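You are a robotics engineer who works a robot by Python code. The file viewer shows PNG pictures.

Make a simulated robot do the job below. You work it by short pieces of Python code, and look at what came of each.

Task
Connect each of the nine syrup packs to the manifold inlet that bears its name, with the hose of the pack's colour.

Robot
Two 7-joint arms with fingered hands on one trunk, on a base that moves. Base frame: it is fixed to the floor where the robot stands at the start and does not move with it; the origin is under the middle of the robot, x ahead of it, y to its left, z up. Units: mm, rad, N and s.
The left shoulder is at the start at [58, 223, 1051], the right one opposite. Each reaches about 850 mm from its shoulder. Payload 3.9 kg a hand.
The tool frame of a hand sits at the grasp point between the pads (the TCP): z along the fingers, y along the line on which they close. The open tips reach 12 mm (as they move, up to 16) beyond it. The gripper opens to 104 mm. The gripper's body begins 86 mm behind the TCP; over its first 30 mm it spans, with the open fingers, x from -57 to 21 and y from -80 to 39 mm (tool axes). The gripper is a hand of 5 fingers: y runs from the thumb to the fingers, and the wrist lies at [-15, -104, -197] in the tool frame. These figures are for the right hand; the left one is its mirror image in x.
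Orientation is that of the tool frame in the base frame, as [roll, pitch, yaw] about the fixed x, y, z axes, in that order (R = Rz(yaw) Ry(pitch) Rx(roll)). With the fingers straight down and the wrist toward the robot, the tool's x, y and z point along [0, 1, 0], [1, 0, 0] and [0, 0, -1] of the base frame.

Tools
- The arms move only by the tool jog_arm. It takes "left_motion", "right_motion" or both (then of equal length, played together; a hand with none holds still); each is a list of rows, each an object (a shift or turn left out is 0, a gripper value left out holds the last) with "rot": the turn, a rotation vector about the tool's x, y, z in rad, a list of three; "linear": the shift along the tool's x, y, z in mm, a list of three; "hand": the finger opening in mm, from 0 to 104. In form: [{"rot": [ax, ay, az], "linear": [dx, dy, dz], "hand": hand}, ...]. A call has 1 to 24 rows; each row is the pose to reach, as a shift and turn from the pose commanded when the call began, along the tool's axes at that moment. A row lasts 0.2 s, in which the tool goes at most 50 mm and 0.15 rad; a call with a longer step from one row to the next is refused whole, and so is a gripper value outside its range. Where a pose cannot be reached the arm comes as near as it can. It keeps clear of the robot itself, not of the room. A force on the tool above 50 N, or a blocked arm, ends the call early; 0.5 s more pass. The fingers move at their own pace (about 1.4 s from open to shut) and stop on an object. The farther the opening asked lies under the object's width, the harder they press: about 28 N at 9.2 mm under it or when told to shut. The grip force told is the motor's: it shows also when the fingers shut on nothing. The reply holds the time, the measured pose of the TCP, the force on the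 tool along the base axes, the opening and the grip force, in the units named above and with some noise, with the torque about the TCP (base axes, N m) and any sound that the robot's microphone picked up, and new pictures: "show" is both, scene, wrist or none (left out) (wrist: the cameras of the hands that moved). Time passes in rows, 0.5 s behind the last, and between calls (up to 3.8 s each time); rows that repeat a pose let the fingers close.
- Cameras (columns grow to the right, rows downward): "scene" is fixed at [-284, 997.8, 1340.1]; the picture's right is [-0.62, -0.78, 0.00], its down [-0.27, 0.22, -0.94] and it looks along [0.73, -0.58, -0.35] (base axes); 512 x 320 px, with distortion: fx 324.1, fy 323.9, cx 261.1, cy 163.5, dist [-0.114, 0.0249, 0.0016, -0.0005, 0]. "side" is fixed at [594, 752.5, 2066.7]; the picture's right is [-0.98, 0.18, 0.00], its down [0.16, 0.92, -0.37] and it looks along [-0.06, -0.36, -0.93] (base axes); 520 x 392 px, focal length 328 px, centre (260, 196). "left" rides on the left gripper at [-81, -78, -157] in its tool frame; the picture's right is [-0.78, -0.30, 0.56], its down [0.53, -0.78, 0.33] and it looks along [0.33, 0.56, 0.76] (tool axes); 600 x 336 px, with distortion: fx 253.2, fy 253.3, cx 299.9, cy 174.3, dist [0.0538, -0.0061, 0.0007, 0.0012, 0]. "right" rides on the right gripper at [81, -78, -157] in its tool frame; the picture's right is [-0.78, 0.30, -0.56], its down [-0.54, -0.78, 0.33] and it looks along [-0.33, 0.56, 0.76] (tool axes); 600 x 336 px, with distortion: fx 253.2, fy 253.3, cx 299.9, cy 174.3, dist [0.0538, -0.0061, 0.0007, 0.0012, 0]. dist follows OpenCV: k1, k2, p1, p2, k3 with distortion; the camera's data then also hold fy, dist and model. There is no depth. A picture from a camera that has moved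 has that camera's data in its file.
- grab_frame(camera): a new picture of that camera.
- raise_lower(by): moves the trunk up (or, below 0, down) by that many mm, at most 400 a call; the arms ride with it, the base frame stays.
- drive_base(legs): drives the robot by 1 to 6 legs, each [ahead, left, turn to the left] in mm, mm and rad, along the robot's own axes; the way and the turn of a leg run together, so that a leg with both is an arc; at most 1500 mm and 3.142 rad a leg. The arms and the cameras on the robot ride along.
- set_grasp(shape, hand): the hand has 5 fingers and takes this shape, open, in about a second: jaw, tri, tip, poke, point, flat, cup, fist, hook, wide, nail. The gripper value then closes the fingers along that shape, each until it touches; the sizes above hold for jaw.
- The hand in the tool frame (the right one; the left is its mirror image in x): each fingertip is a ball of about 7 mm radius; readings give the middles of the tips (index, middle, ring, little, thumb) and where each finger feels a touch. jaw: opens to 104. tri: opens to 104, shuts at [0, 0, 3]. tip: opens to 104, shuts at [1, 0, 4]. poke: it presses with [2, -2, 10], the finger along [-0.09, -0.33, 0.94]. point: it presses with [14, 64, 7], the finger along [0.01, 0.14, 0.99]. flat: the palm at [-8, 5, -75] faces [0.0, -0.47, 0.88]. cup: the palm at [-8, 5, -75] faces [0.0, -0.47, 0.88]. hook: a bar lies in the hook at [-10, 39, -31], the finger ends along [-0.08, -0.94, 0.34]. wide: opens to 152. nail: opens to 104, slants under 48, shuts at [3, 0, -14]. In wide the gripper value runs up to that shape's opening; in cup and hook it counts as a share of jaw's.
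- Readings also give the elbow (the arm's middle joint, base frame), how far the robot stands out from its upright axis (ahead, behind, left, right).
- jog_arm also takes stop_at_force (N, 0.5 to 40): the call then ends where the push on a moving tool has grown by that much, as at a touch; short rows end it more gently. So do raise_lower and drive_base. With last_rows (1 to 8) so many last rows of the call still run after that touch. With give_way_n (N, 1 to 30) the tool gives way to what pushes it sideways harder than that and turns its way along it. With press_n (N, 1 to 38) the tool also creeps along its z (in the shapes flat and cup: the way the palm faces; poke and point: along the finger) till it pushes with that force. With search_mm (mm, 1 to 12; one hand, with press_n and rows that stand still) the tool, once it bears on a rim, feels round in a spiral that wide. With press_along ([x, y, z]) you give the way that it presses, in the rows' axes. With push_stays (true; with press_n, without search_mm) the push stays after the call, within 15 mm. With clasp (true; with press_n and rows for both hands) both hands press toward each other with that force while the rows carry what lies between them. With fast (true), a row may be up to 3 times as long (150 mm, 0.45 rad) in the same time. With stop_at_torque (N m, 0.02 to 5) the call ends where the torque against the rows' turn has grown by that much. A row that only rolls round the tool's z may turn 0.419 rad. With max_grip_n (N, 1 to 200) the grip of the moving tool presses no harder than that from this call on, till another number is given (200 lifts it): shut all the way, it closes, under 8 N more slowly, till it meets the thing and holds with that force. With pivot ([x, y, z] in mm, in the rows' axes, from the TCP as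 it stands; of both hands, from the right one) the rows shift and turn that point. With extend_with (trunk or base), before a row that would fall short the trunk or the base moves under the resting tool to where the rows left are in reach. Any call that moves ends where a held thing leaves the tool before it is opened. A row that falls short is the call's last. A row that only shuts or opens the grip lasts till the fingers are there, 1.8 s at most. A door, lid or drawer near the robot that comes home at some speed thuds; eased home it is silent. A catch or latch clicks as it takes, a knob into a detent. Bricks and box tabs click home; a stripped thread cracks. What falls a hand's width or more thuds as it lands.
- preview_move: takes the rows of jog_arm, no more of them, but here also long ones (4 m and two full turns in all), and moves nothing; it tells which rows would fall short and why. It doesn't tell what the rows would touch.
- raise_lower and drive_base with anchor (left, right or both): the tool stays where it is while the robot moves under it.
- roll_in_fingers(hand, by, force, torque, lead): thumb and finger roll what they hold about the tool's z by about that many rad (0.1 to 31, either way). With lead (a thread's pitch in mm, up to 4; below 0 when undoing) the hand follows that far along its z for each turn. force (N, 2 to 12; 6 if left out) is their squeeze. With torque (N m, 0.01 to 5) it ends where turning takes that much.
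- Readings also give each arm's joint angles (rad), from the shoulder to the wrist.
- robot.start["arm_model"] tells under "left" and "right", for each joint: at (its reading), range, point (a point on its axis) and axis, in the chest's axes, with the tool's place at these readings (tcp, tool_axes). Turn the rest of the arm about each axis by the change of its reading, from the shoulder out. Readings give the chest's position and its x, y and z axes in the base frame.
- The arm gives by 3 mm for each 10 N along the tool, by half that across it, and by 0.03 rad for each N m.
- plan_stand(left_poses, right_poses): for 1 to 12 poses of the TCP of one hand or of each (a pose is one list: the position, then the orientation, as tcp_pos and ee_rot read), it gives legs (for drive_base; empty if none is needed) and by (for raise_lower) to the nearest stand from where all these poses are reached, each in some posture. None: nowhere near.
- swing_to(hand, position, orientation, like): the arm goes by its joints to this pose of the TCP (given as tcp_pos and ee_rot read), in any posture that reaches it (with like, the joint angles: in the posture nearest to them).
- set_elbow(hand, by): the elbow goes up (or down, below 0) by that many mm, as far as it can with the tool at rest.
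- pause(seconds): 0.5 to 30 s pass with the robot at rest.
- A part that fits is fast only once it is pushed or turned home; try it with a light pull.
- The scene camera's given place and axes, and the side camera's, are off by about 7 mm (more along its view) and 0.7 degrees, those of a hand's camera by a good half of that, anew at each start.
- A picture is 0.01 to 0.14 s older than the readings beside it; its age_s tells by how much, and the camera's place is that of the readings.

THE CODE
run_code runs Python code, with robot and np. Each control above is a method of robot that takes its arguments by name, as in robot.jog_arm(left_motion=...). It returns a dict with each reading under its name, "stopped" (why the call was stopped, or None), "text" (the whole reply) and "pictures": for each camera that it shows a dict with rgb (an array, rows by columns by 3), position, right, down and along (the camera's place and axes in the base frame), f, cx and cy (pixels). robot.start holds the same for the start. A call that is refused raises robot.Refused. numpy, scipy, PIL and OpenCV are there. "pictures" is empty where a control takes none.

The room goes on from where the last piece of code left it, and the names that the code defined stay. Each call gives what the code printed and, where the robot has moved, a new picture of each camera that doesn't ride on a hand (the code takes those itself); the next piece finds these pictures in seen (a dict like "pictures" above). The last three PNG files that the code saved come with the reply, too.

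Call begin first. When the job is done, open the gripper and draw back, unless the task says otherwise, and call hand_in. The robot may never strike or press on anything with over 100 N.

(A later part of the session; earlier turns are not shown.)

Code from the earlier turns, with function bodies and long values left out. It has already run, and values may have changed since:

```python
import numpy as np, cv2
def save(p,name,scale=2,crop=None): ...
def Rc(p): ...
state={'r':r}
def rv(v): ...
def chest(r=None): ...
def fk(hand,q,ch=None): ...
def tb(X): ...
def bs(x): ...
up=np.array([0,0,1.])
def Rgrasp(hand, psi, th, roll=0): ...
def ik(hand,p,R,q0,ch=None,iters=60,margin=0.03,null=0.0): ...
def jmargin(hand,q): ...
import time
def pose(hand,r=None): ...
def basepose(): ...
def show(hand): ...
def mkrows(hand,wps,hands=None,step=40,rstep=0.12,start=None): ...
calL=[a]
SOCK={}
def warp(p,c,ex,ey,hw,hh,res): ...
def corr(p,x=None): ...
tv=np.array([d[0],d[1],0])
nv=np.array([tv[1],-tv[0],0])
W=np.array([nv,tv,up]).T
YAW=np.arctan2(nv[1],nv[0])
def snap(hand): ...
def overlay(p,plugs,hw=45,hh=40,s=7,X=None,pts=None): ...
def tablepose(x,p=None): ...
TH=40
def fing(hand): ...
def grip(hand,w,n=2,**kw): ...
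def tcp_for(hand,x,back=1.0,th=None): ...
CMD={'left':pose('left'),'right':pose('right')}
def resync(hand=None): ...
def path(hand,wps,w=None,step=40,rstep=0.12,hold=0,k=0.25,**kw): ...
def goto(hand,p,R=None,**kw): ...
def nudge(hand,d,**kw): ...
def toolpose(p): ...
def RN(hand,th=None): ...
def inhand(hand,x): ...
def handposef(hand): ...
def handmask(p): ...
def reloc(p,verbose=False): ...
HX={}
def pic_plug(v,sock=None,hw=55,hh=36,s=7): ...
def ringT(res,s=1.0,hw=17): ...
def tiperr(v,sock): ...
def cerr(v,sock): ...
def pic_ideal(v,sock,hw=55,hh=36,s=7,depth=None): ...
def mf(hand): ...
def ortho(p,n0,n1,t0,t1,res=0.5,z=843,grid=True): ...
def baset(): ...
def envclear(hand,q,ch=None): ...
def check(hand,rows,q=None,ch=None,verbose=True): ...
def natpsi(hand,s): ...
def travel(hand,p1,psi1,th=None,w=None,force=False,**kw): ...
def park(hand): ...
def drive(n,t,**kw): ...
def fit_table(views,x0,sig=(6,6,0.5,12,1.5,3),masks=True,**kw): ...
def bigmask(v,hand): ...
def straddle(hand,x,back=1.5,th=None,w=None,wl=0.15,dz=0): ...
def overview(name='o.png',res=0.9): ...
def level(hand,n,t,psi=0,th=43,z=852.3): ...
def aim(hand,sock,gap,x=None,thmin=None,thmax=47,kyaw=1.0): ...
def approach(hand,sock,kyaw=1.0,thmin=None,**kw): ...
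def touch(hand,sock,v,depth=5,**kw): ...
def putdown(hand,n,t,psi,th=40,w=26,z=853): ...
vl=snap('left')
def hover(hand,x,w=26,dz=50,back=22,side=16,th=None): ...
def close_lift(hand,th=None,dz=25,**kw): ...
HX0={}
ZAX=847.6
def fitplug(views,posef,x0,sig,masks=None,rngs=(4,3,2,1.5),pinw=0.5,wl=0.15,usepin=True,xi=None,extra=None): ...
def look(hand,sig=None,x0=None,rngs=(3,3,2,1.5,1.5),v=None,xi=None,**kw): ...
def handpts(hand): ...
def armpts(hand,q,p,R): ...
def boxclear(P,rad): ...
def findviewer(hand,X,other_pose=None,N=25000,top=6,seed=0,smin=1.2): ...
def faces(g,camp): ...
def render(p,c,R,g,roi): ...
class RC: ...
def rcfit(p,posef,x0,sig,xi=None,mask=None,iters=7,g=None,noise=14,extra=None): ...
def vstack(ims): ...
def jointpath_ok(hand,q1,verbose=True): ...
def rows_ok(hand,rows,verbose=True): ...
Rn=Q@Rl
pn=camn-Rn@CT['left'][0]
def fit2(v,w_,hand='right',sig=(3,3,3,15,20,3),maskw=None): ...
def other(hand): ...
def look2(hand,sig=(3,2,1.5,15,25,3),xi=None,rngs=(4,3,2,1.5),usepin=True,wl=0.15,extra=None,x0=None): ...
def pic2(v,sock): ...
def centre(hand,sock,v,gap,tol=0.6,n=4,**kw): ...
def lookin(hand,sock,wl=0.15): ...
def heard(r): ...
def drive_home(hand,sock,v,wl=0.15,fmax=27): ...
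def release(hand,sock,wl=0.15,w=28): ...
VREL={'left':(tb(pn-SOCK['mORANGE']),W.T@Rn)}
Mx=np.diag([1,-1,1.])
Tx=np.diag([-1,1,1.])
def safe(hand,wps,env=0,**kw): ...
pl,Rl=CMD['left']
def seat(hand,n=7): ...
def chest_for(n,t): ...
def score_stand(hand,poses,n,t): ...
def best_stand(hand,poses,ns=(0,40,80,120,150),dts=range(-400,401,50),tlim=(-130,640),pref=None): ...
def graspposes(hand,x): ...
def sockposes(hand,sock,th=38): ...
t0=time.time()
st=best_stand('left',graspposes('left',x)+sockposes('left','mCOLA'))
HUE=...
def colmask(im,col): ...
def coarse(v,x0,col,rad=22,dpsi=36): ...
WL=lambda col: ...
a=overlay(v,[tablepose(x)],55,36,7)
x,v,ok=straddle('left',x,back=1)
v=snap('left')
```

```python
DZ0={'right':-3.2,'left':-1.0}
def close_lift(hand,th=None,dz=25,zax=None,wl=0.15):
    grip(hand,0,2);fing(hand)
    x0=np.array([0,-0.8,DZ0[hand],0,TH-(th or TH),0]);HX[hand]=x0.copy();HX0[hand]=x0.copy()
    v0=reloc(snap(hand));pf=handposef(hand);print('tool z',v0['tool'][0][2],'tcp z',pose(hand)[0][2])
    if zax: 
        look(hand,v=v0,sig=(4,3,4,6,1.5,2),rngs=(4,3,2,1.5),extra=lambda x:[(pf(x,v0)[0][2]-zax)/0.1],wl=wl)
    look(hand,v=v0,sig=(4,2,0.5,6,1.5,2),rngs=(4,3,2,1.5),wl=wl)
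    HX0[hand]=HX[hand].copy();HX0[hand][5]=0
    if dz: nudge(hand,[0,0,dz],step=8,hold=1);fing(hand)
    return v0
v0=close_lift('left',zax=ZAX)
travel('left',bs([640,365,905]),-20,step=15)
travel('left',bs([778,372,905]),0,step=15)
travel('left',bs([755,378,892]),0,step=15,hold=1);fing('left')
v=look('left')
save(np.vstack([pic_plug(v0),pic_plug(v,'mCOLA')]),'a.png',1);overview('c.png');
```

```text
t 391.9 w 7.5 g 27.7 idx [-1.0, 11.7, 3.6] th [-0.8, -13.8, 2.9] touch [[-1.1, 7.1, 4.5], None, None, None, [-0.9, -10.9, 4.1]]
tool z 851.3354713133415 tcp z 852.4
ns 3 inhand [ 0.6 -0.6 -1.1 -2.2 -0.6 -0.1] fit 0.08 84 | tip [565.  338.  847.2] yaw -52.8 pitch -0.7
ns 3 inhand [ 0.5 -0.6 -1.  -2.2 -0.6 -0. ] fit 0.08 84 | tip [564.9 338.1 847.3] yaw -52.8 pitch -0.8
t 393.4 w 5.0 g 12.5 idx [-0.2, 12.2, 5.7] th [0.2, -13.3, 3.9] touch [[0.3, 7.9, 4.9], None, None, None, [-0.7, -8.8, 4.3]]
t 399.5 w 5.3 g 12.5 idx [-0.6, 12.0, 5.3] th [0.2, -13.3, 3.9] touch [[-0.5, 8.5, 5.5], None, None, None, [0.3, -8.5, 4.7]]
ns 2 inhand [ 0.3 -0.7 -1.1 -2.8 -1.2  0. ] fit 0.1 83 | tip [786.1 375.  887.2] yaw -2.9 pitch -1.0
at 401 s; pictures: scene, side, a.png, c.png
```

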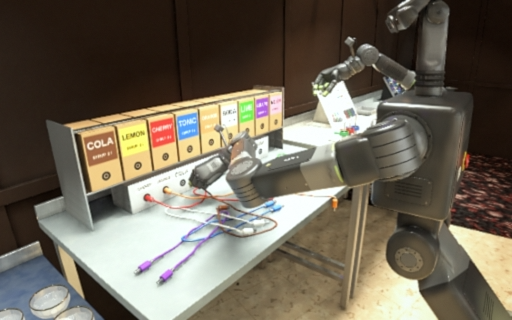

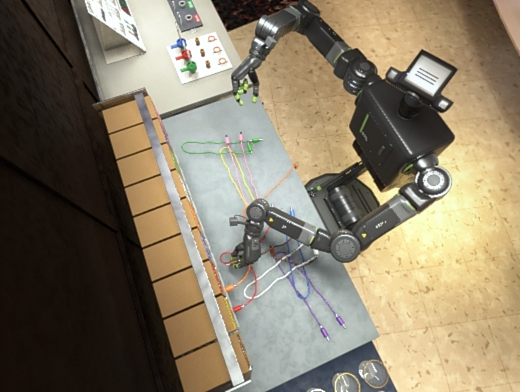

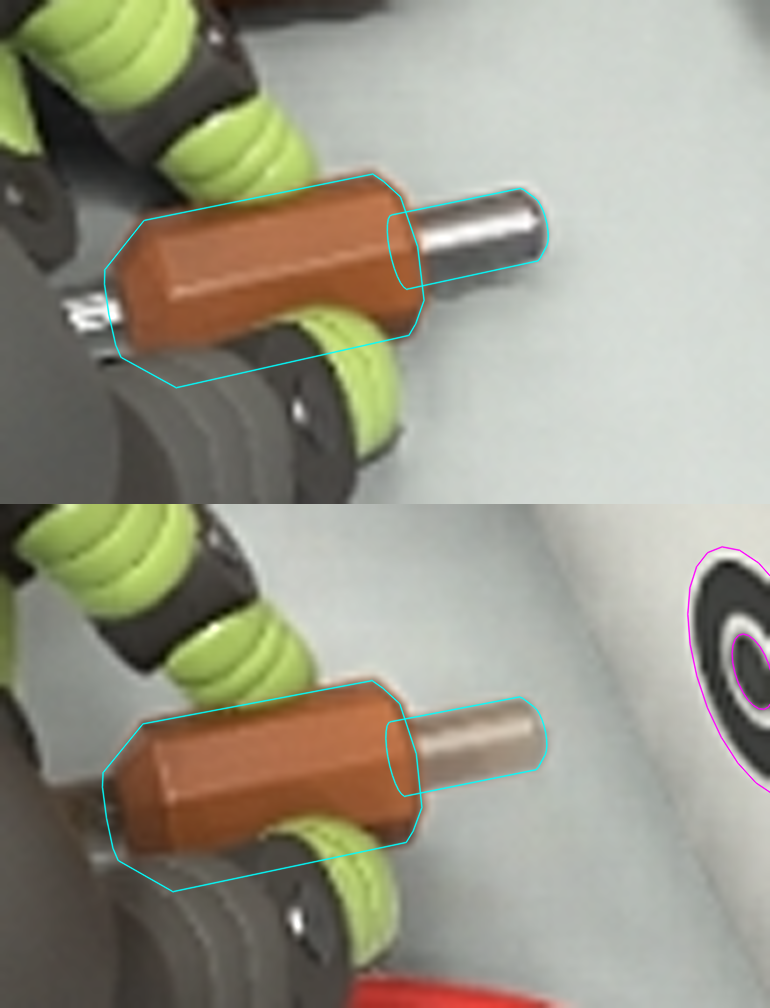

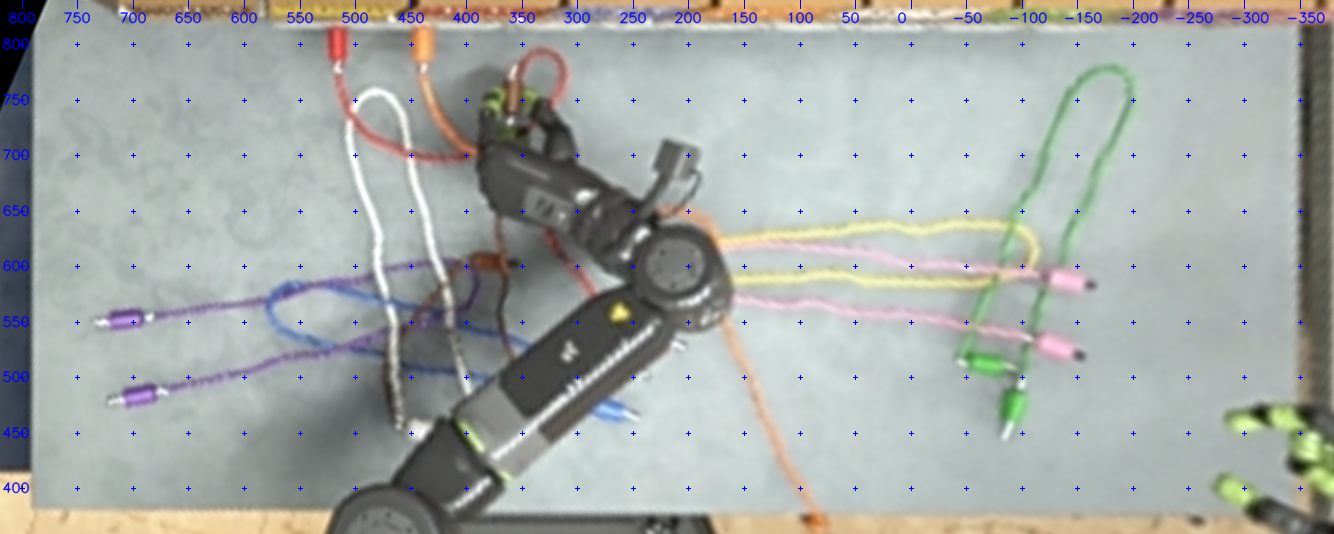

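```python
def centre1(hand,sock,v,gap,lk,tol=0.6,n=4,**kw):
    for i in range(n):
        e=tiperr(v,sock);print('  err',e)
        if np.hypot(e[1],e[2])<tol and abs(e[0]-gap)<1.5:break
        nudge(hand,[e[0]-gap,e[1],e[2]],step=4,hold=2);v=lk(hand,**kw)
    return v
def poke(hand,sock,v,wl=0.15):
    e=tiperr(v,sock)
    r=nudge(hand,[e[0]+4,e[1]*0.7,e[2]*0.7],step=1,stop_at_force=2.5);show(hand)
    v=look(hand,x0=HX[hand].copy(),sig=(2,1,.4,4,1.5,1),rngs=(3,2,1.5,1.5),usepin=False,wl=wl);e=tiperr(v,sock);print('tip err',e,'centre err',cerr(v,sock))
    return v,(e[0]<-2 and np.hypot(e[1],e[2])<3)
p,R=aim('left','mCOLA',12,kyaw=0.7);goto('left',p,R,step=10,hold=1)
v=look('left');v=centre1('left','mCOLA',v,5,look);a=pic_plug(v,'mCOLA')
v,ok=poke('left','mCOLA',v);b=pic_plug(v,'mCOLA')
if ok:
    v,snapd=drive_home('left','mCOLA',v);print(snapd);show('left')
    if snapd: v,ok=release('left','mCOLA')
save(vstack([a,b,pic_ideal(v,'mCOLA')]),'a.png',1)
```

```text
ns 2 inhand [ 0.4 -0.8 -1.1 -3.7  0.5  0. ] fit 0.11 59 | tip [804.2 378.5 879.5] yaw -2.1 pitch 1.3
  err [12.7  0.2  0.1]
ns 2 inhand [ 0.3 -0.7 -1.1 -2.8 -1.2  0. ] fit 0.1 56 | tip [811.6 380.3 879.3] yaw -1.2 pitch -0.4
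  err [ 5.3 -1.5  0.3]
ns 2 inhand [ 0.4 -0.7 -1.1 -3.7  0.3  0.1] fit 0.08 64 | tip [812.4 378.3 879.5] yaw -2.1 pitch 1.1
  err [4.6 0.4 0.1]
left tcp [788.9 380.6 884.1] q [1.236, 0.099, -1.216, 0.89, 0.155, -1.592, 2.567] elbow [ 412.5  457.1 1037.1] F [-0.6 -1.   0. ] w 5.7 g 12.7 t 407.1
ns 2 inhand [ 0.3 -0.8 -1.1 -2.9  0.2  0.1] fit 0.19 48 | tip [820.5 378.6 879.6] yaw -0.9 pitch 1.0
tip err [-3.5  0.1 -0.1] centre err [25.7 -0.3  0.4]
  in: inhand [-0.2 -0.1 -1.  -5.5  0.1  0.1] fit 0.11 49 centre err [24.2 -1.5  0.4] yaw -3.4 pitch 0.8 F [-4.1 -0.8  0.2] g 27.6
  in: inhand [ 0.1 -0.1 -1.  -4.9  1.6 -0.1] fit 0.15 50 centre err [21.3 -1.1  0.9] yaw -2.7 pitch 2.3 F [-3.4 -0.6  0. ] g 28.2
  !! off target 4.1 0.01
  in: inhand [-0.2 -0.  -1.  -4.4  0.4  0.1] fit 0.2 48 centre err [19.4 -0.8  0.3] yaw -2.2 pitch 0.9 F [-6.5 -0.3  0.3] g 27.7
  !! off target 5.1 0.013
  in: inhand [-0.7 -0.  -1.1 -4.  -1.2 -0. ] fit 0.17 48 centre err [18.5 -0.6 -0.2] yaw -1.7 pitch -0.7 F [-9.8 -0.3 -0.4] g 28.1
  !! off target 6.2 0.01
  in: inhand [-1.1  0.  -1.1 -3.4 -2.3  0. ] fit 0.2 48 centre err [17.4 -0.4 -0.5] yaw -1.1 pitch -1.6 F [-13.4   0.4  -0.4] g 27.7
  >> heard: snap
  in: inhand [-0.5 -0.1 -1.  -2.1 -1.2 -0.5] fit 0.17 49 centre err [13.2  0.2  0.1] yaw -0.0 pitch -0.3 F [-10.5  -0.6   0.1] g 27.4
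True
left tcp [801.8 377.9 883.1] q [1.258, 0.044, -1.208, 0.757, 0.15, -1.522, 2.548] elbow [ 411.6  440.3 1046. ] F [-10.5   0.5   0.5] w 3.8 g 27.4 t 415.8
  !! off target 4.6 0.009
  !! off target 6.1 0.01
  in: inhand [ 1.2 -0.5 -1.  -1.8  2.  -0.1] fit 0.21 52 centre err [12.9  0.1  0.9] yaw -0.1 pitch 3.0 F [ 3.   0.5 -0.1] g 28.0
pull test [ 3.   0.5 -0.1] held
t 423.2 w 27.0 g 0.1 idx [0.5, 21.3, 4.0] th [-0.1, -22.5, 2.7] touch None
at 426 s; pictures: scene, side, a.png
```

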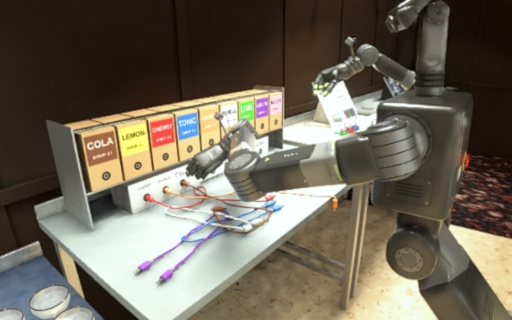

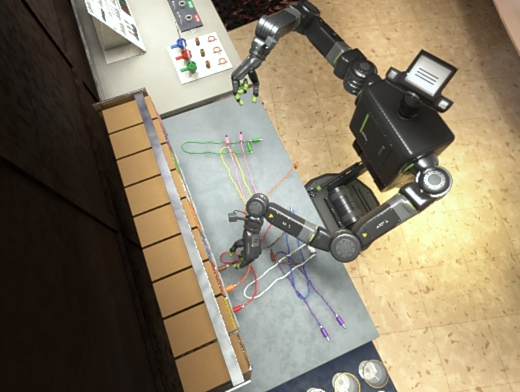

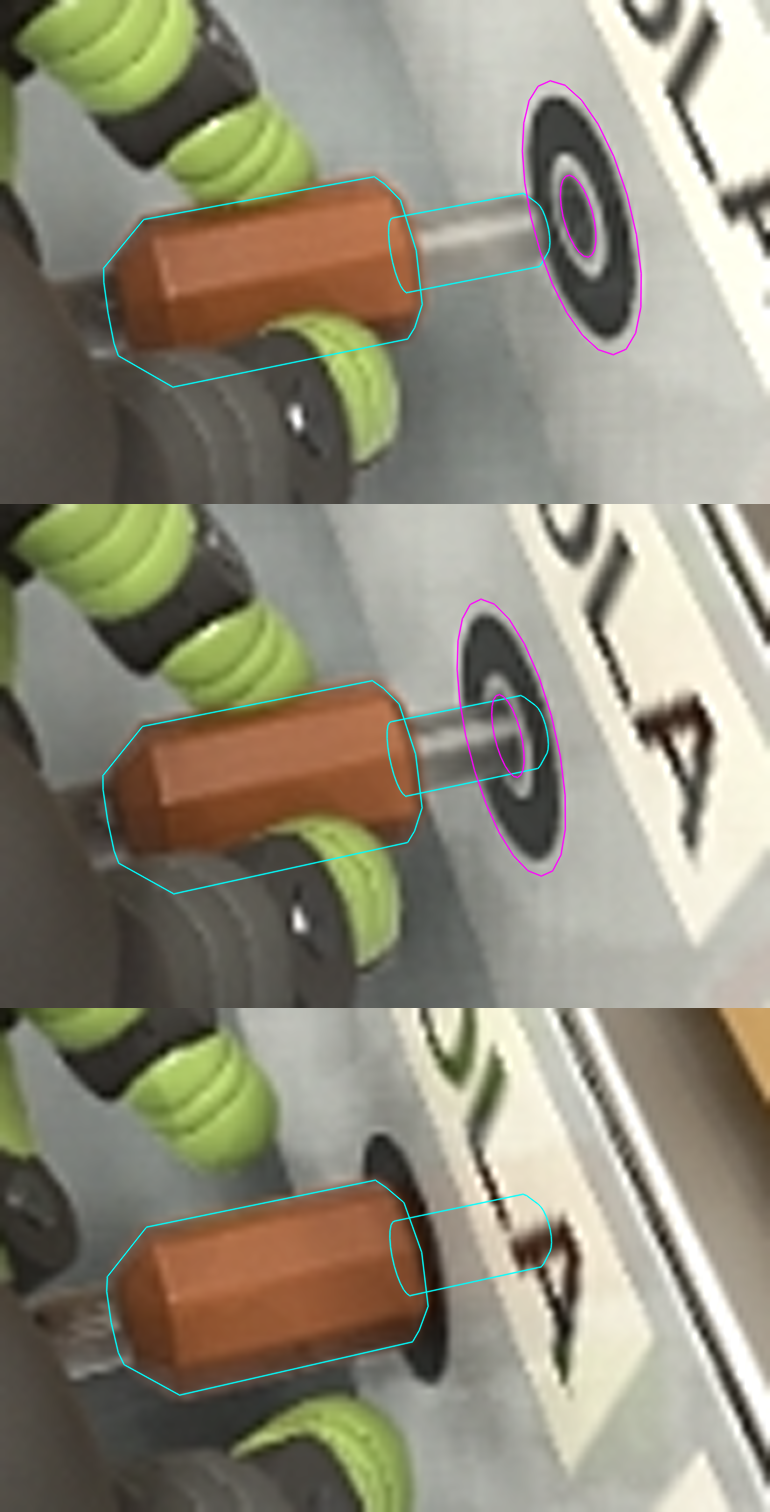

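```python
nudge('left',[-30,20,60],step=25)
travel('left',bs([560,600,1030]),-90,hold=1);show('left')
va=snap('left');save(va,'b.png');save(ortho(va,370,830,100,740,0.5),'a.png',1);overview('c.png');
```

```text
left tcp [ 559.9  600.6 1029.7] q [1.03, 1.447, -0.855, 1.642, 2.047, -0.941, 0.251] elbow [ 156.9  763.3 1136.7] F [ 0.3  0.1 -0.3] w 27.0 g 0.1 t 431.0
at 431 s; pictures: scene, side, b.png, a.png, c.png
```

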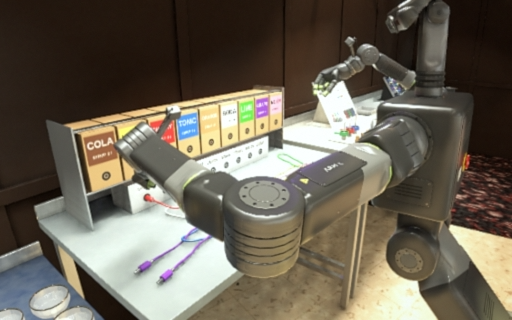

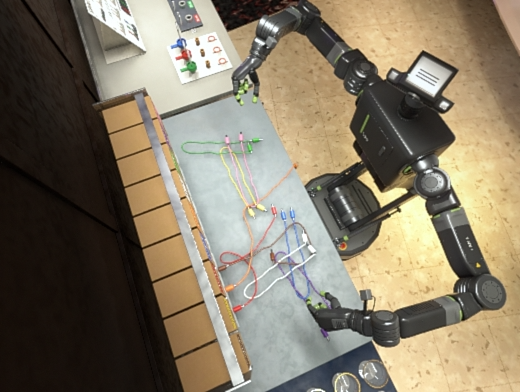

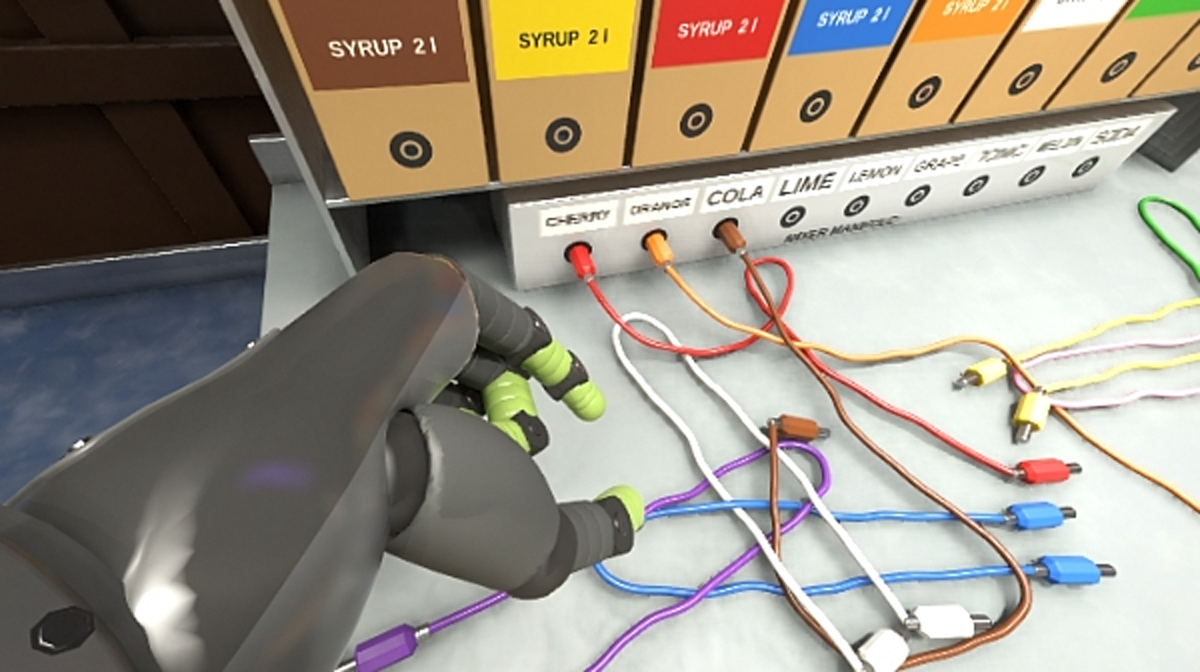

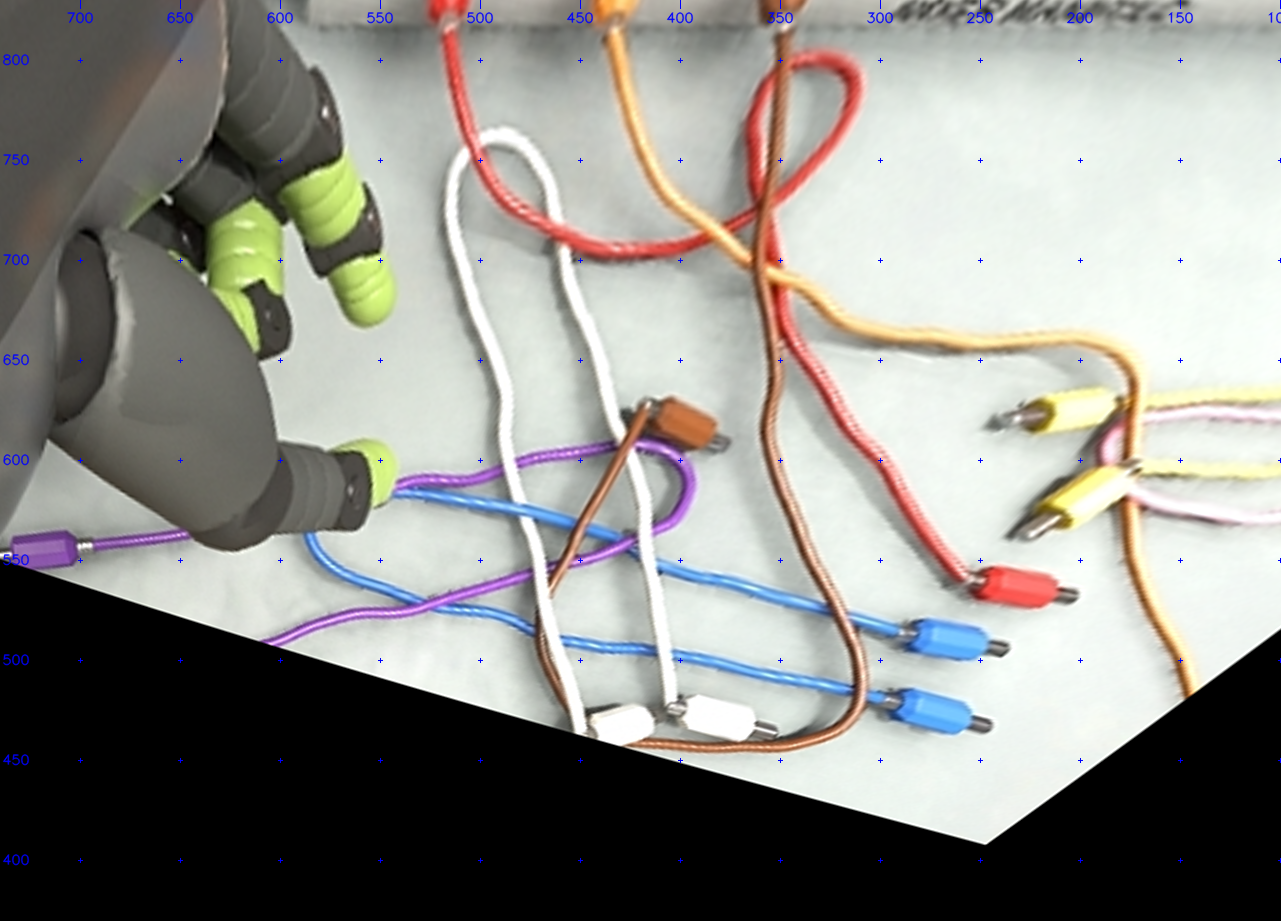

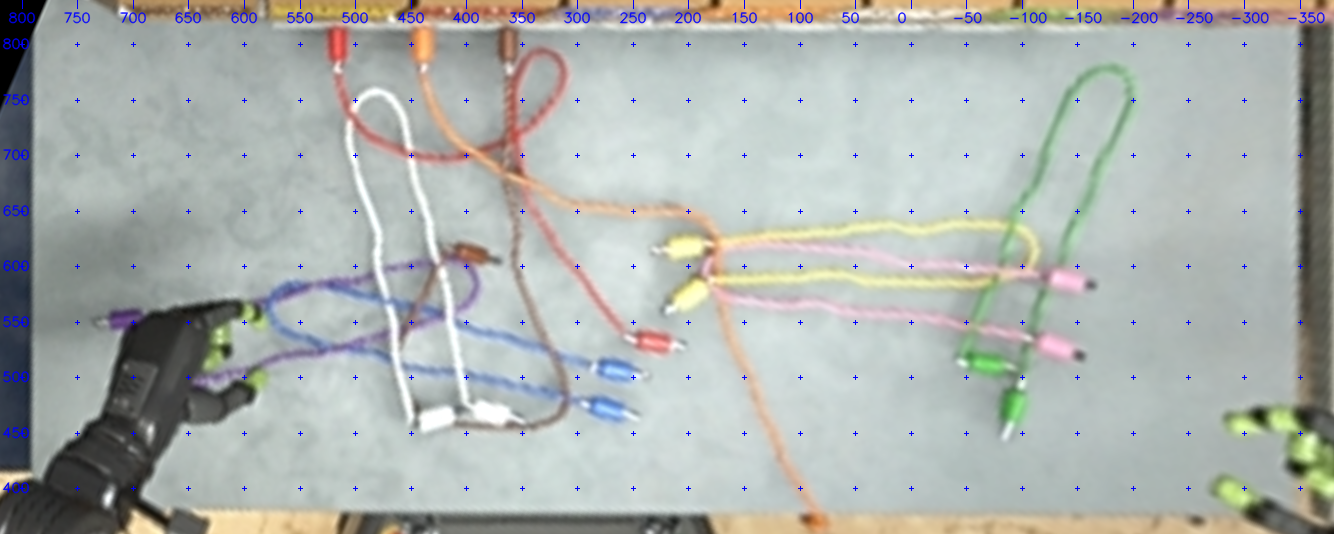

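```python
pa=corr(calL[0]);pb=snap('right')
for nm,p in (('a',vl),('b',pa),('c',pb)):
    im=warp(p,bs([817,230,1060]),-tv,-up,560,130,0.8).copy()
    for z in range(950,1191,20):
        y=int((1190-z)/0.8);cv2.line(im,(0,y),(25,y),(0,255,255),1);cv2.putText(im,str(z),(28,y+4),cv2.FONT_HERSHEY_SIMPLEX,0.4,(0,255,255),1)
    globals()['im_'+nm]=im;print(tb(p['position']))
save(np.vstack([im_a,im_b,im_c]),'a.png',1)
```

```text
[ 468.2  793.2 1339.1]
[ 464.8  255.7 1270. ]
[ 432.6  -74.5 1344.2]
at 431 s; pictures: a.png
```

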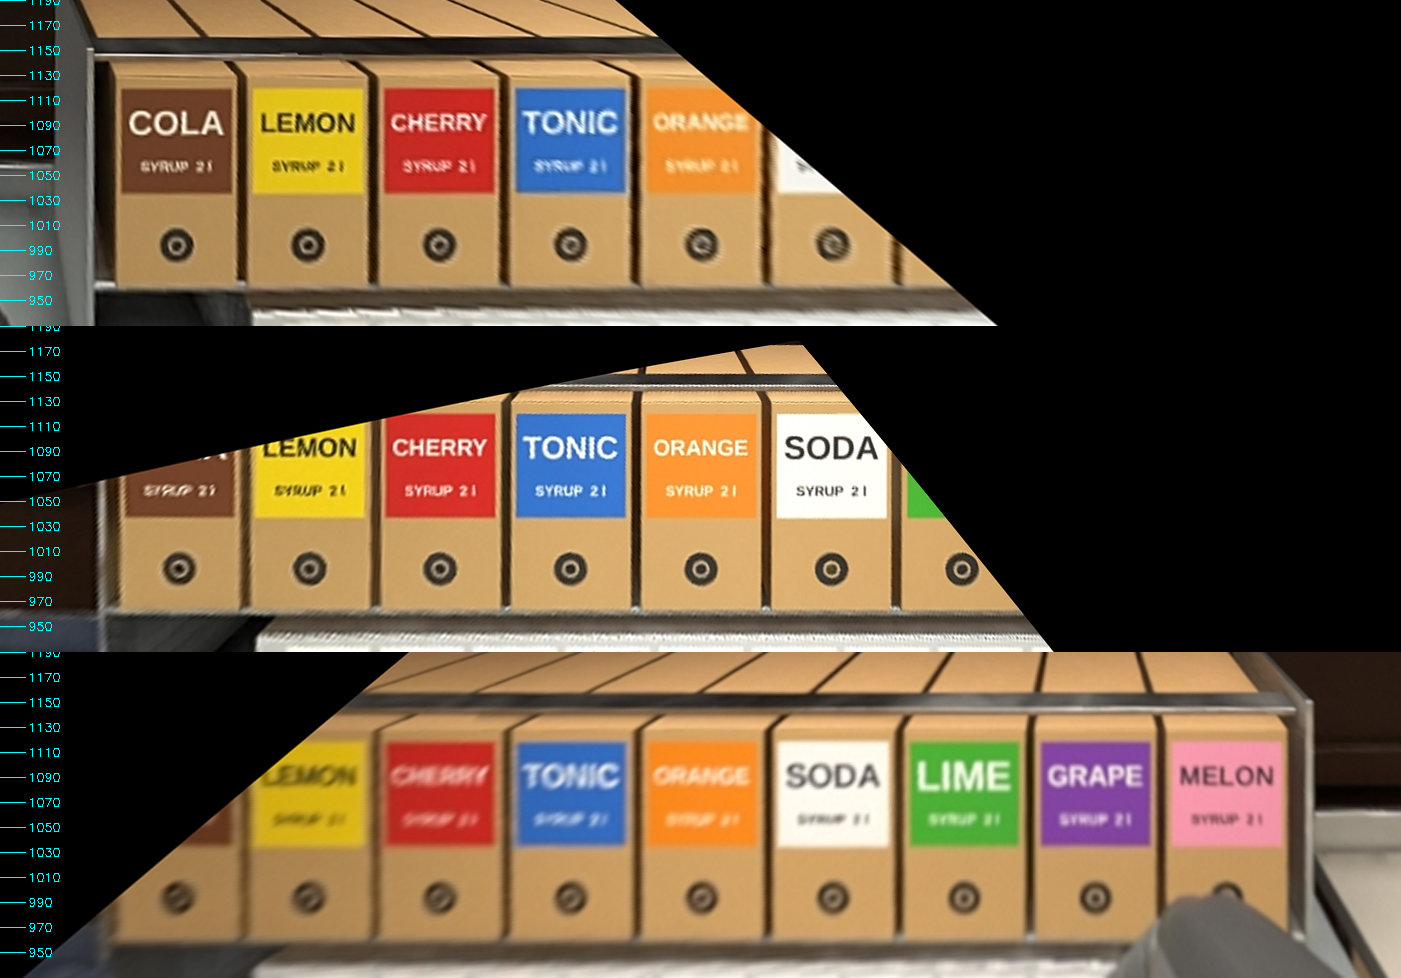

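```python
def straddle(hand,x,back=1.5,th=None,w=None,wl=0.15,dz=0,side=0):
    p,R=tcp_for(hand,x,back=back,th=th);p=p+[0,0,dz]+R[:,1]*side
    goto(hand,p+[0,0,26],R,step=15,w=w,hold=1)
    r=goto(hand,p+[0,0,14],R,step=5,hold=1,stop_at_force=4)
    v=snap(hand);x2,E=fit_table([v],x,sig=(3,3,0.3,5,2,2),wl=wl)
    tp,tR=toolpose(v);p2,R2=tcp_for(hand,x2,back=back,th=th);p2=p2+[0,0,dz]+R2[:,1]*side
    zest=(tp[2]+pose(hand)[0][2]+CMD[hand][0][2])/3
    d=p2-tp;d[2]=p2[2]-zest;print('corr',tb(d))
    if np.linalg.norm(d[:2])>7 or r.get('stopped'): print('!! large correction or stop');return x2,v,False
    p3=CMD[hand][0]+d
    r=path(hand,[(p3+[0,0,-d[2]-2],R2),(p3,R2)],step=3,hold=2,k=0,stop_at_force=4);show(hand);fing(hand)
    v=snap(hand);return x2,v,not r.get('stopped')
def prepick(hand,x,col,w=25,th=None,rad=22,dpsi=36,sig=(6,6,1,12,3,4)):
    x=np.array(list(x[:2])+[ZAX,x[2],0,0],float) if len(x)==3 else x
    v=hover(hand,x,w=w,th=th);x=coarse(v,x,col,rad,dpsi);x,E=fit_table([v],x,sig=sig,wl=WL(col))
    return x,v
x=np.array([536,232,ZAX,-98,0,0])
st=best_stand('left',graspposes('left',x)+sockposes('left','pCHERRY',34))
```

```text
[(0.3, 80, 137), (0.3, 80, 87), (np.float64(0.26), 80, 187), (0.3, 80, 37), (np.float64(0.28), 120, 87)]
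at 431 s; pictures: none, as the robot has not moved
```

```python
travel('left',bs([560,480,1080]),-90)
if np.hypot(*(baset()[:2]-st))>45: drive(*st)
x,v=prepick('left',[536,232,-98],'red',w=23,th=43);a=overlay(v,[tablepose(x)],80,50,5)
x,v,ok=straddle('left',x,back=3.5,th=43,side=2)
if ok: seat('left')
v=snap('left')
save(vstack([a,overlay(v,[tablepose(x)],80,50,5)]),'a.png',1)
```

```text
base [ 79.6 136.3   0. ] 0.64
left tcp [524.4 259.  902. ] q [0.906, 1.075, -1.107, 2.054, 1.171, -0.609, 1.031] elbow [ 237.3  641.6 1046.3] F [-0.2 -0.7 -0.7] w 22.1 g 0.1 t 437.3
coarse [  0.9 536.  238.5 -98. ]
plug [535.7 239.3 846.8 -99.8  -0.4  -0.5] [ 0.1 91. ] sd [0.3 0.4 0.9 1.  2.1 3.7]
plug [535.4 238.4 846.8 -99.5  -0.6  -0.3] [ 0.1 97. ] sd [0.1 0.2 0.3 0.8 1.5 1.9]
corr [  1.    0.1 -14.6]
left tcp [538.8 245.5 851.8] q [0.86, 0.972, -1.154, 1.913, 1.175, -0.543, 0.913] elbow [ 251.4  624.5 1024.3] F [ 0.5 -0.4  0.9] w 22.1 g 0.0 t 441.1
t 441.1 w 22.1 g 0.0 idx [0.6, 18.0, 3.9] th [0.4, -18.6, 2.7] touch None
seat z 851.3 F [0.7 0.2 0.8] [None, None, None, None, [6.0, -21.1, 11.1]]
at 442 s; pictures: scene, side, a.png
```

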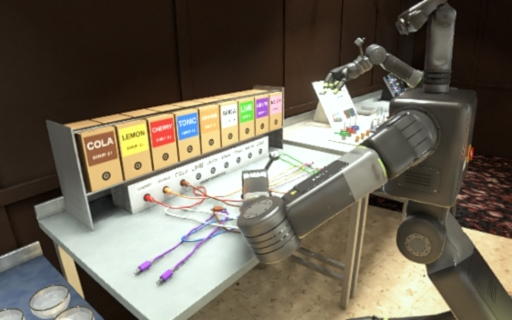

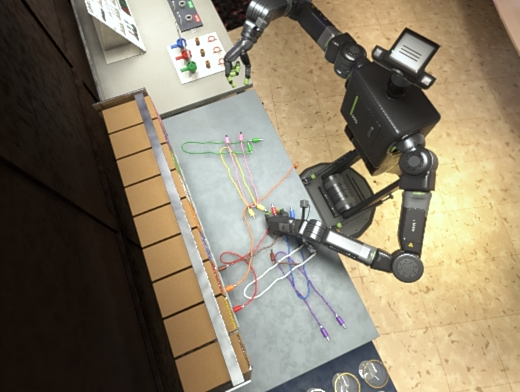

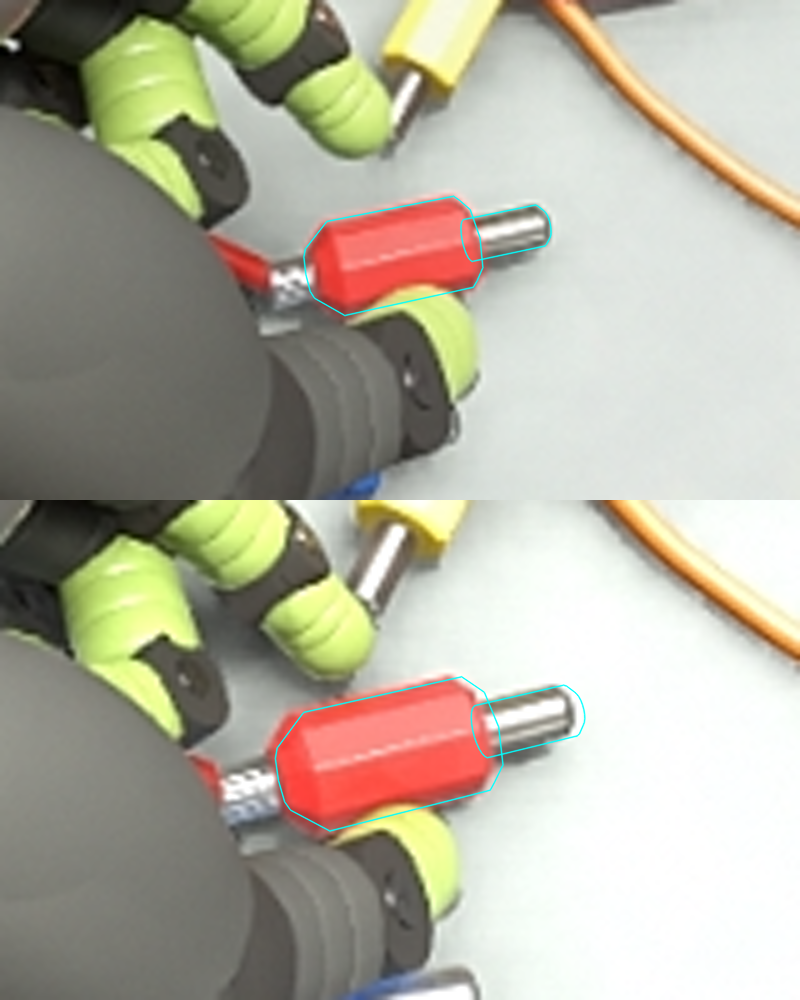

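```python
v0=close_lift('left',th=43,dz=30)
travel('left',bs([575,290,950]),-60,th=43,step=20)
travel('left',bs([660,420,1005]),-10,th=40,step=20)
travel('left',bs([755,438,1000]),0,th=40,step=20,hold=1);fing('left');show('left')
v=look('left',sig=(1.5,1,.4,4,25,2),rngs=(6,5,4,3,2,1.5))
save(np.vstack([pic_plug(v0),pic_plug(v,'pCHERRY')]),'a.png',1);save(v,'b.png');overview('c.png');
```

```text
t 443.6 w 8.4 g 12.2 idx [-1.1, 11.4, 3.8] th [-0.4, -14.7, 4.0] touch [[-1.2, 6.3, 3.2], None, None, None, [-0.5, -10.6, 3.6]]
tool z 852.4201817275692 tcp z 851.4
ns 1 inhand [ 3.1 -1.9 -1.   0.8 -3.1  0. ] fit 0.07 87 | tip [531.7 211.6 848.9] yaw -99.1 pitch -0.4
t 444.9 w 8.4 g 12.6 idx [-1.1, 11.4, 3.8] th [1.1, -14.8, 2.9] touch [[-0.5, 7.5, 3.7], None, None, None, [0.3, -9.6, 2.7]]
t 451.8 w 8.8 g 12.6 idx [-1.3, 10.4, 3.9] th [-3.8, -13.7, 3.0] touch [[-0.7, 6.7, 4.0], None, None, None, [-2.5, -8.9, 2.5]]
left tcp [754.6 435.4 999.2] q [1.218, 0.483, -0.922, 1.375, 0.169, -1.754, 2.231] elbow [ 379.9  500.9 1048.3] F [ 0.3  0.2 -0.6] w 8.8 g 12.6 t 451.8
ns 3 inhand [ 4.5 -1.2 -1.   8.2 -0.3 -0.4] fit 0.11 98 | tip [791.5 439.3 994.7] yaw 7.8 pitch -0.2
at 452 s; pictures: scene, side, a.png, b.png, c.png
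```

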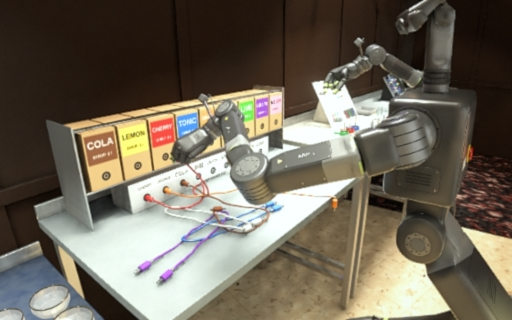

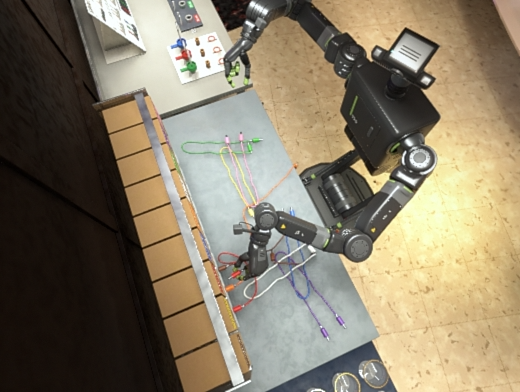

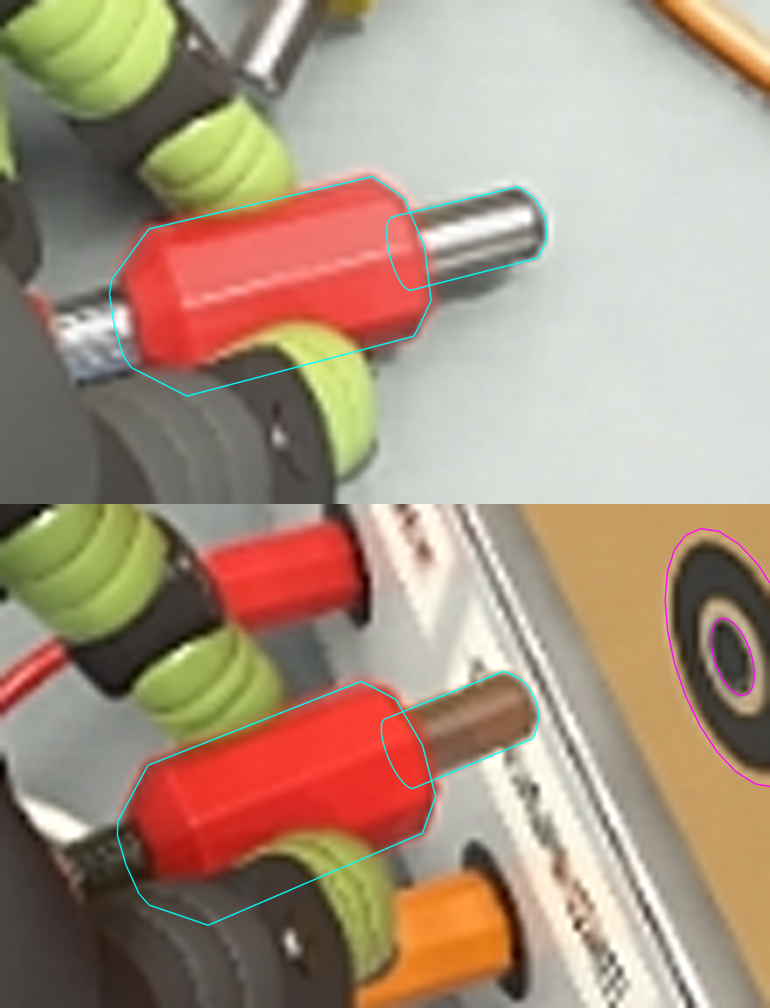

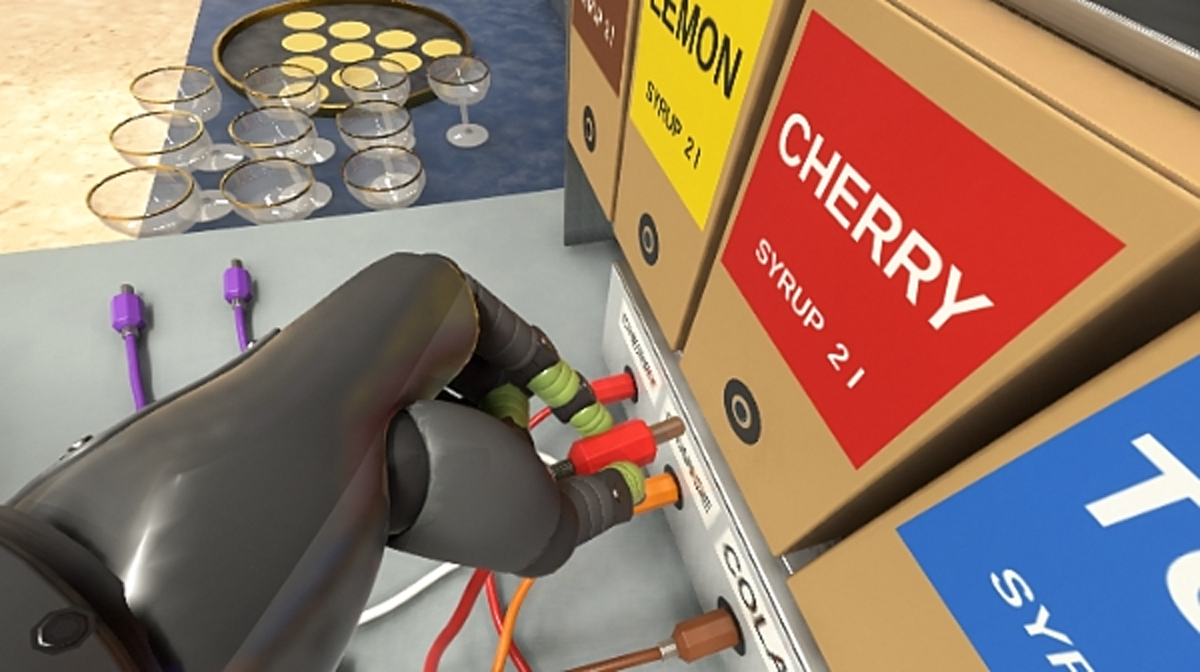

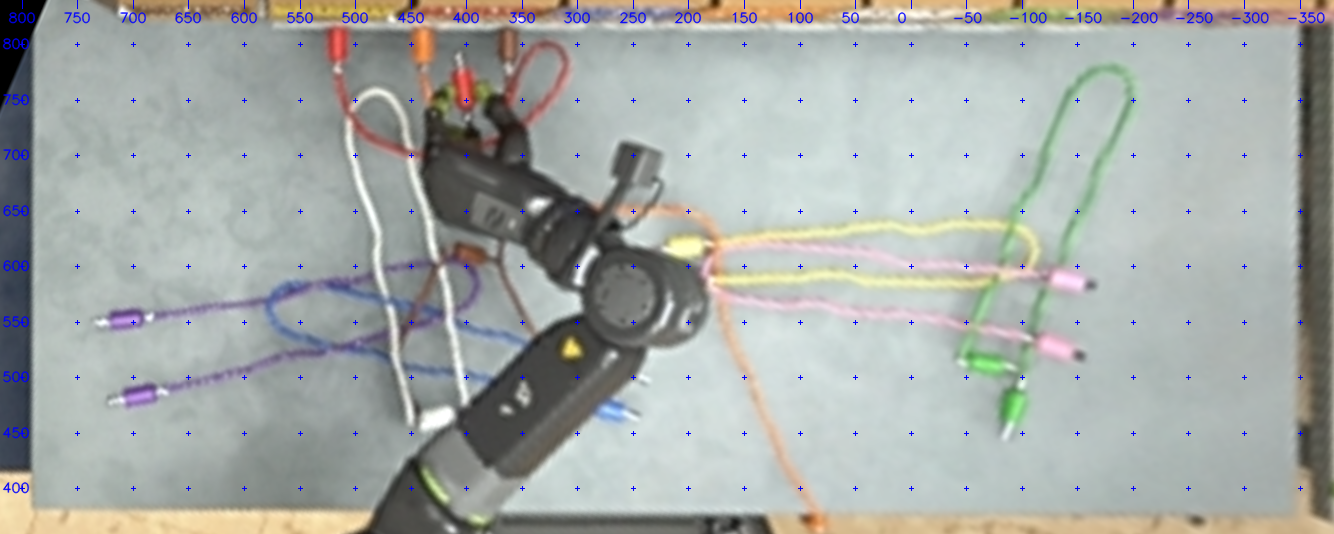

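```python
def insert(hand,sock,lk=None,wl=0.15,kyaw=0.6,sig=None):
    lk=lk or look;kw=dict(wl=wl)
    if sig:kw['sig']=sig
    HX0[hand]=HX[hand].copy();HX0[hand][2]=np.clip(HX0[hand][2],DZ0[hand]-1,DZ0[hand]+1);HX0[hand][5]=0
    p,R=aim(hand,sock,12,kyaw=kyaw,thmin=36 if sock[0]=='m' else 32);p2,_=aim(hand,sock,-18,kyaw=kyaw,thmin=36 if sock[0]=='m' else 32)
    ok,q=check(hand,mkrows(hand,[(p,R),(p2,R)],step=20,start=CMD[hand]))
    if q[3]<0.2 or jmargin(hand,q)<0.04: raise RuntimeError('reach')
    goto(hand,p,R,step=10,hold=1)
    v=lk(hand,**kw);v=centre1(hand,sock,v,5,lk,**kw);ims=[pic2(v,sock) if 'w' in v else pic_plug(v,sock)]
    v,ok=poke(hand,sock,v,wl);ims.append(pic_plug(v,sock));done=False
    if ok:
        v,snapd=drive_home(hand,sock,v,wl);print('snap',snapd);show(hand)
        if snapd: v,done=release(hand,sock,wl)
        ims.append(pic_ideal(v,sock))
    else: print('MISS');nudge(hand,[-10,0,0],step=4,hold=1)
    save(vstack(ims),'a.png',1);return done
insert('left','pCHERRY',sig=(1.5,1,.4,3,5,2))
```

```text
check: err 0.000 margin 0.36 minJ4 1.17 clear (43, 'rack') qend [1.27, 0.43, -0.93, 1.17, 0.19, -1.56, 2.14]
ns 3 inhand [ 4.1 -1.7 -0.9 -4.  -7.4 -0.2] fit 0.23 81 | tip [804.9 431.7 990.8] yaw -9.3 pitch -7.2
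  err [12.3  6.8  3.5]
ns 3 inhand [ 5.4 -1.4 -0.9 -0.8 -3.7  0.1] fit 0.15 74 | tip [814.8 440.  995.6] yaw -6.1 pitch -3.4
  err [ 2.4 -1.5 -1.3]
ns 3 inhand [ 5.7 -1.3 -0.9  0.4 -4.3 -0.3] fit 0.11 84 | tip [811.9 440.9 993.6] yaw -4.8 pitch -4.1
  err [ 5.3 -2.3  0.7]
ns 3 inhand [ 5.7 -1.4 -0.9  0.3 -3.8 -0.3] fit 0.11 82 | tip [812.1 437.1 995.3] yaw -5.0 pitch -3.6
  err [ 5.   1.5 -1. ]
ns 3 inhand [ 5.9 -1.4 -0.8  0.  -1.5 -0.1] fit 0.12 91 | tip [812.3 438.9 995.2] yaw -5.3 pitch -1.2
STOPPED: stopped in row 9 (left hand): the force on the tool changed by as much as was asked; the commanded pose now lies on the row's line, as far along as the tool got
left tcp [780.7 442.6 999.5] q [1.239, 0.485, -0.915, 1.288, 0.202, -1.613, 2.152] elbow [ 381.6  503.2 1055.7] F [-0.7 -0.5 -0.6] w 7.1 g 19.4 t 458.9
ns 3 inhand [ 5.  -1.6 -0.9  6.4 -1.  -0.1] fit 0.11 58 | tip [817.3 440.9 995.1] yaw 1.1 pitch -0.7
tip err [-0.2 -2.4 -0.8] centre err [29.  -1.9 -1.2]
MISS
at 460 s; pictures: scene, side, a.png
```

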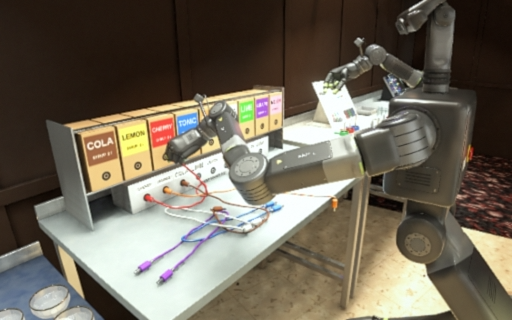

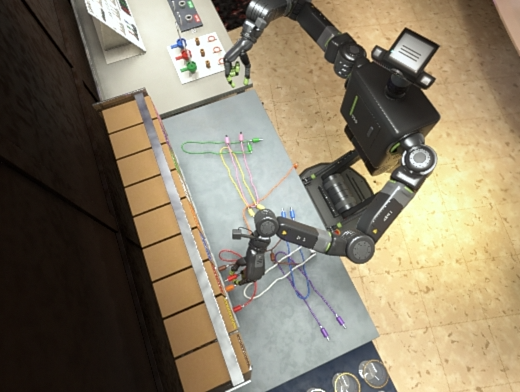

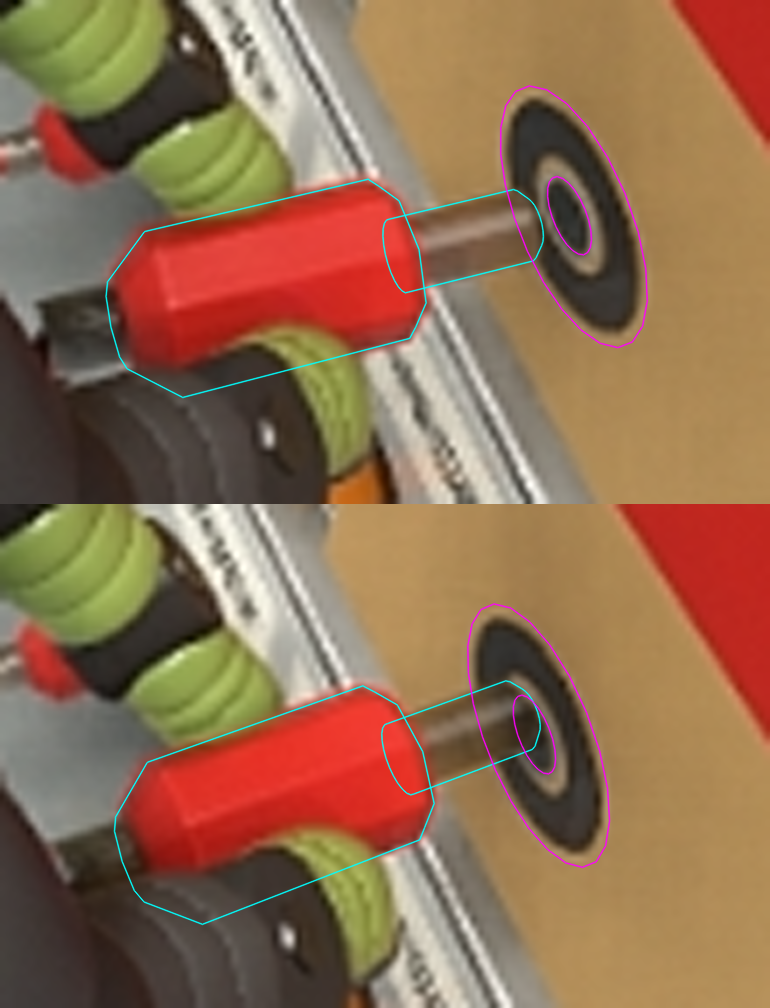

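```python
def viewer_pose(vh,sock,off=(0,0,0)):
    return SOCK[sock]+bs(VREL[vh][0]+np.array(off)),W@VREL[vh][1]
def viewer_in(vh,sock):
    s=1 if vh=='left' else -1;err=None
    for off in ((0,0,0),(0,s*20,0),(-15,s*30,10),(-20,s*50,20)):
        p,R=viewer_pose(vh,sock,off)
        for via in ([(p+bs([-70,s*60,150]),R)],[(p+bs([-40,s*90,90]),R)],[(p+bs([-100,s*60,200]),R),(p+bs([-20,s*30,50]),R)]):
            try: r=safe(vh,via+[(p,R)],step=35,hold=1);show(vh);return
            except RuntimeError as e: err=e;print(off,e)
    raise err
def viewer_out(vh):
    s=1 if vh=='left' else -1;p,R=CMD[vh];b=baset()
    p1=p+bs([-30,s*40,0]);p1[2]=max(p[2]+60,1100)
    safe(vh,[(p1,R),(bs([b[0]+430,b[1]+s*270,1170]),Rgrasp(vh,-s*80,40))],env=-3,step=40)
viewer_in('right','pCHERRY')
v=look2('left');save(pic2(v,'pCHERRY'),'a.png',1);save(v['w'],'b.png')
```

```text
right tcp [ 638.4  261.2 1045.9] q [1.637, 0.133, -1.36, 1.045, 1.77, -1.323, 1.967] elbow [ 434.9 -105.1 1165.8] F [-0.1  0.  -0.1] w 30.2 g 0.1 t 464.8
ns 3 0 inhand [ 7.9 -0.1 -3.4  1.3  1.  -0.4] fit 0.17 [99, 11] sdp 1.9 | tip [810.8 442.2 992.2] yaw -3.8 pitch 1.3
at 465 s; pictures: scene, side, a.png, b.png
```

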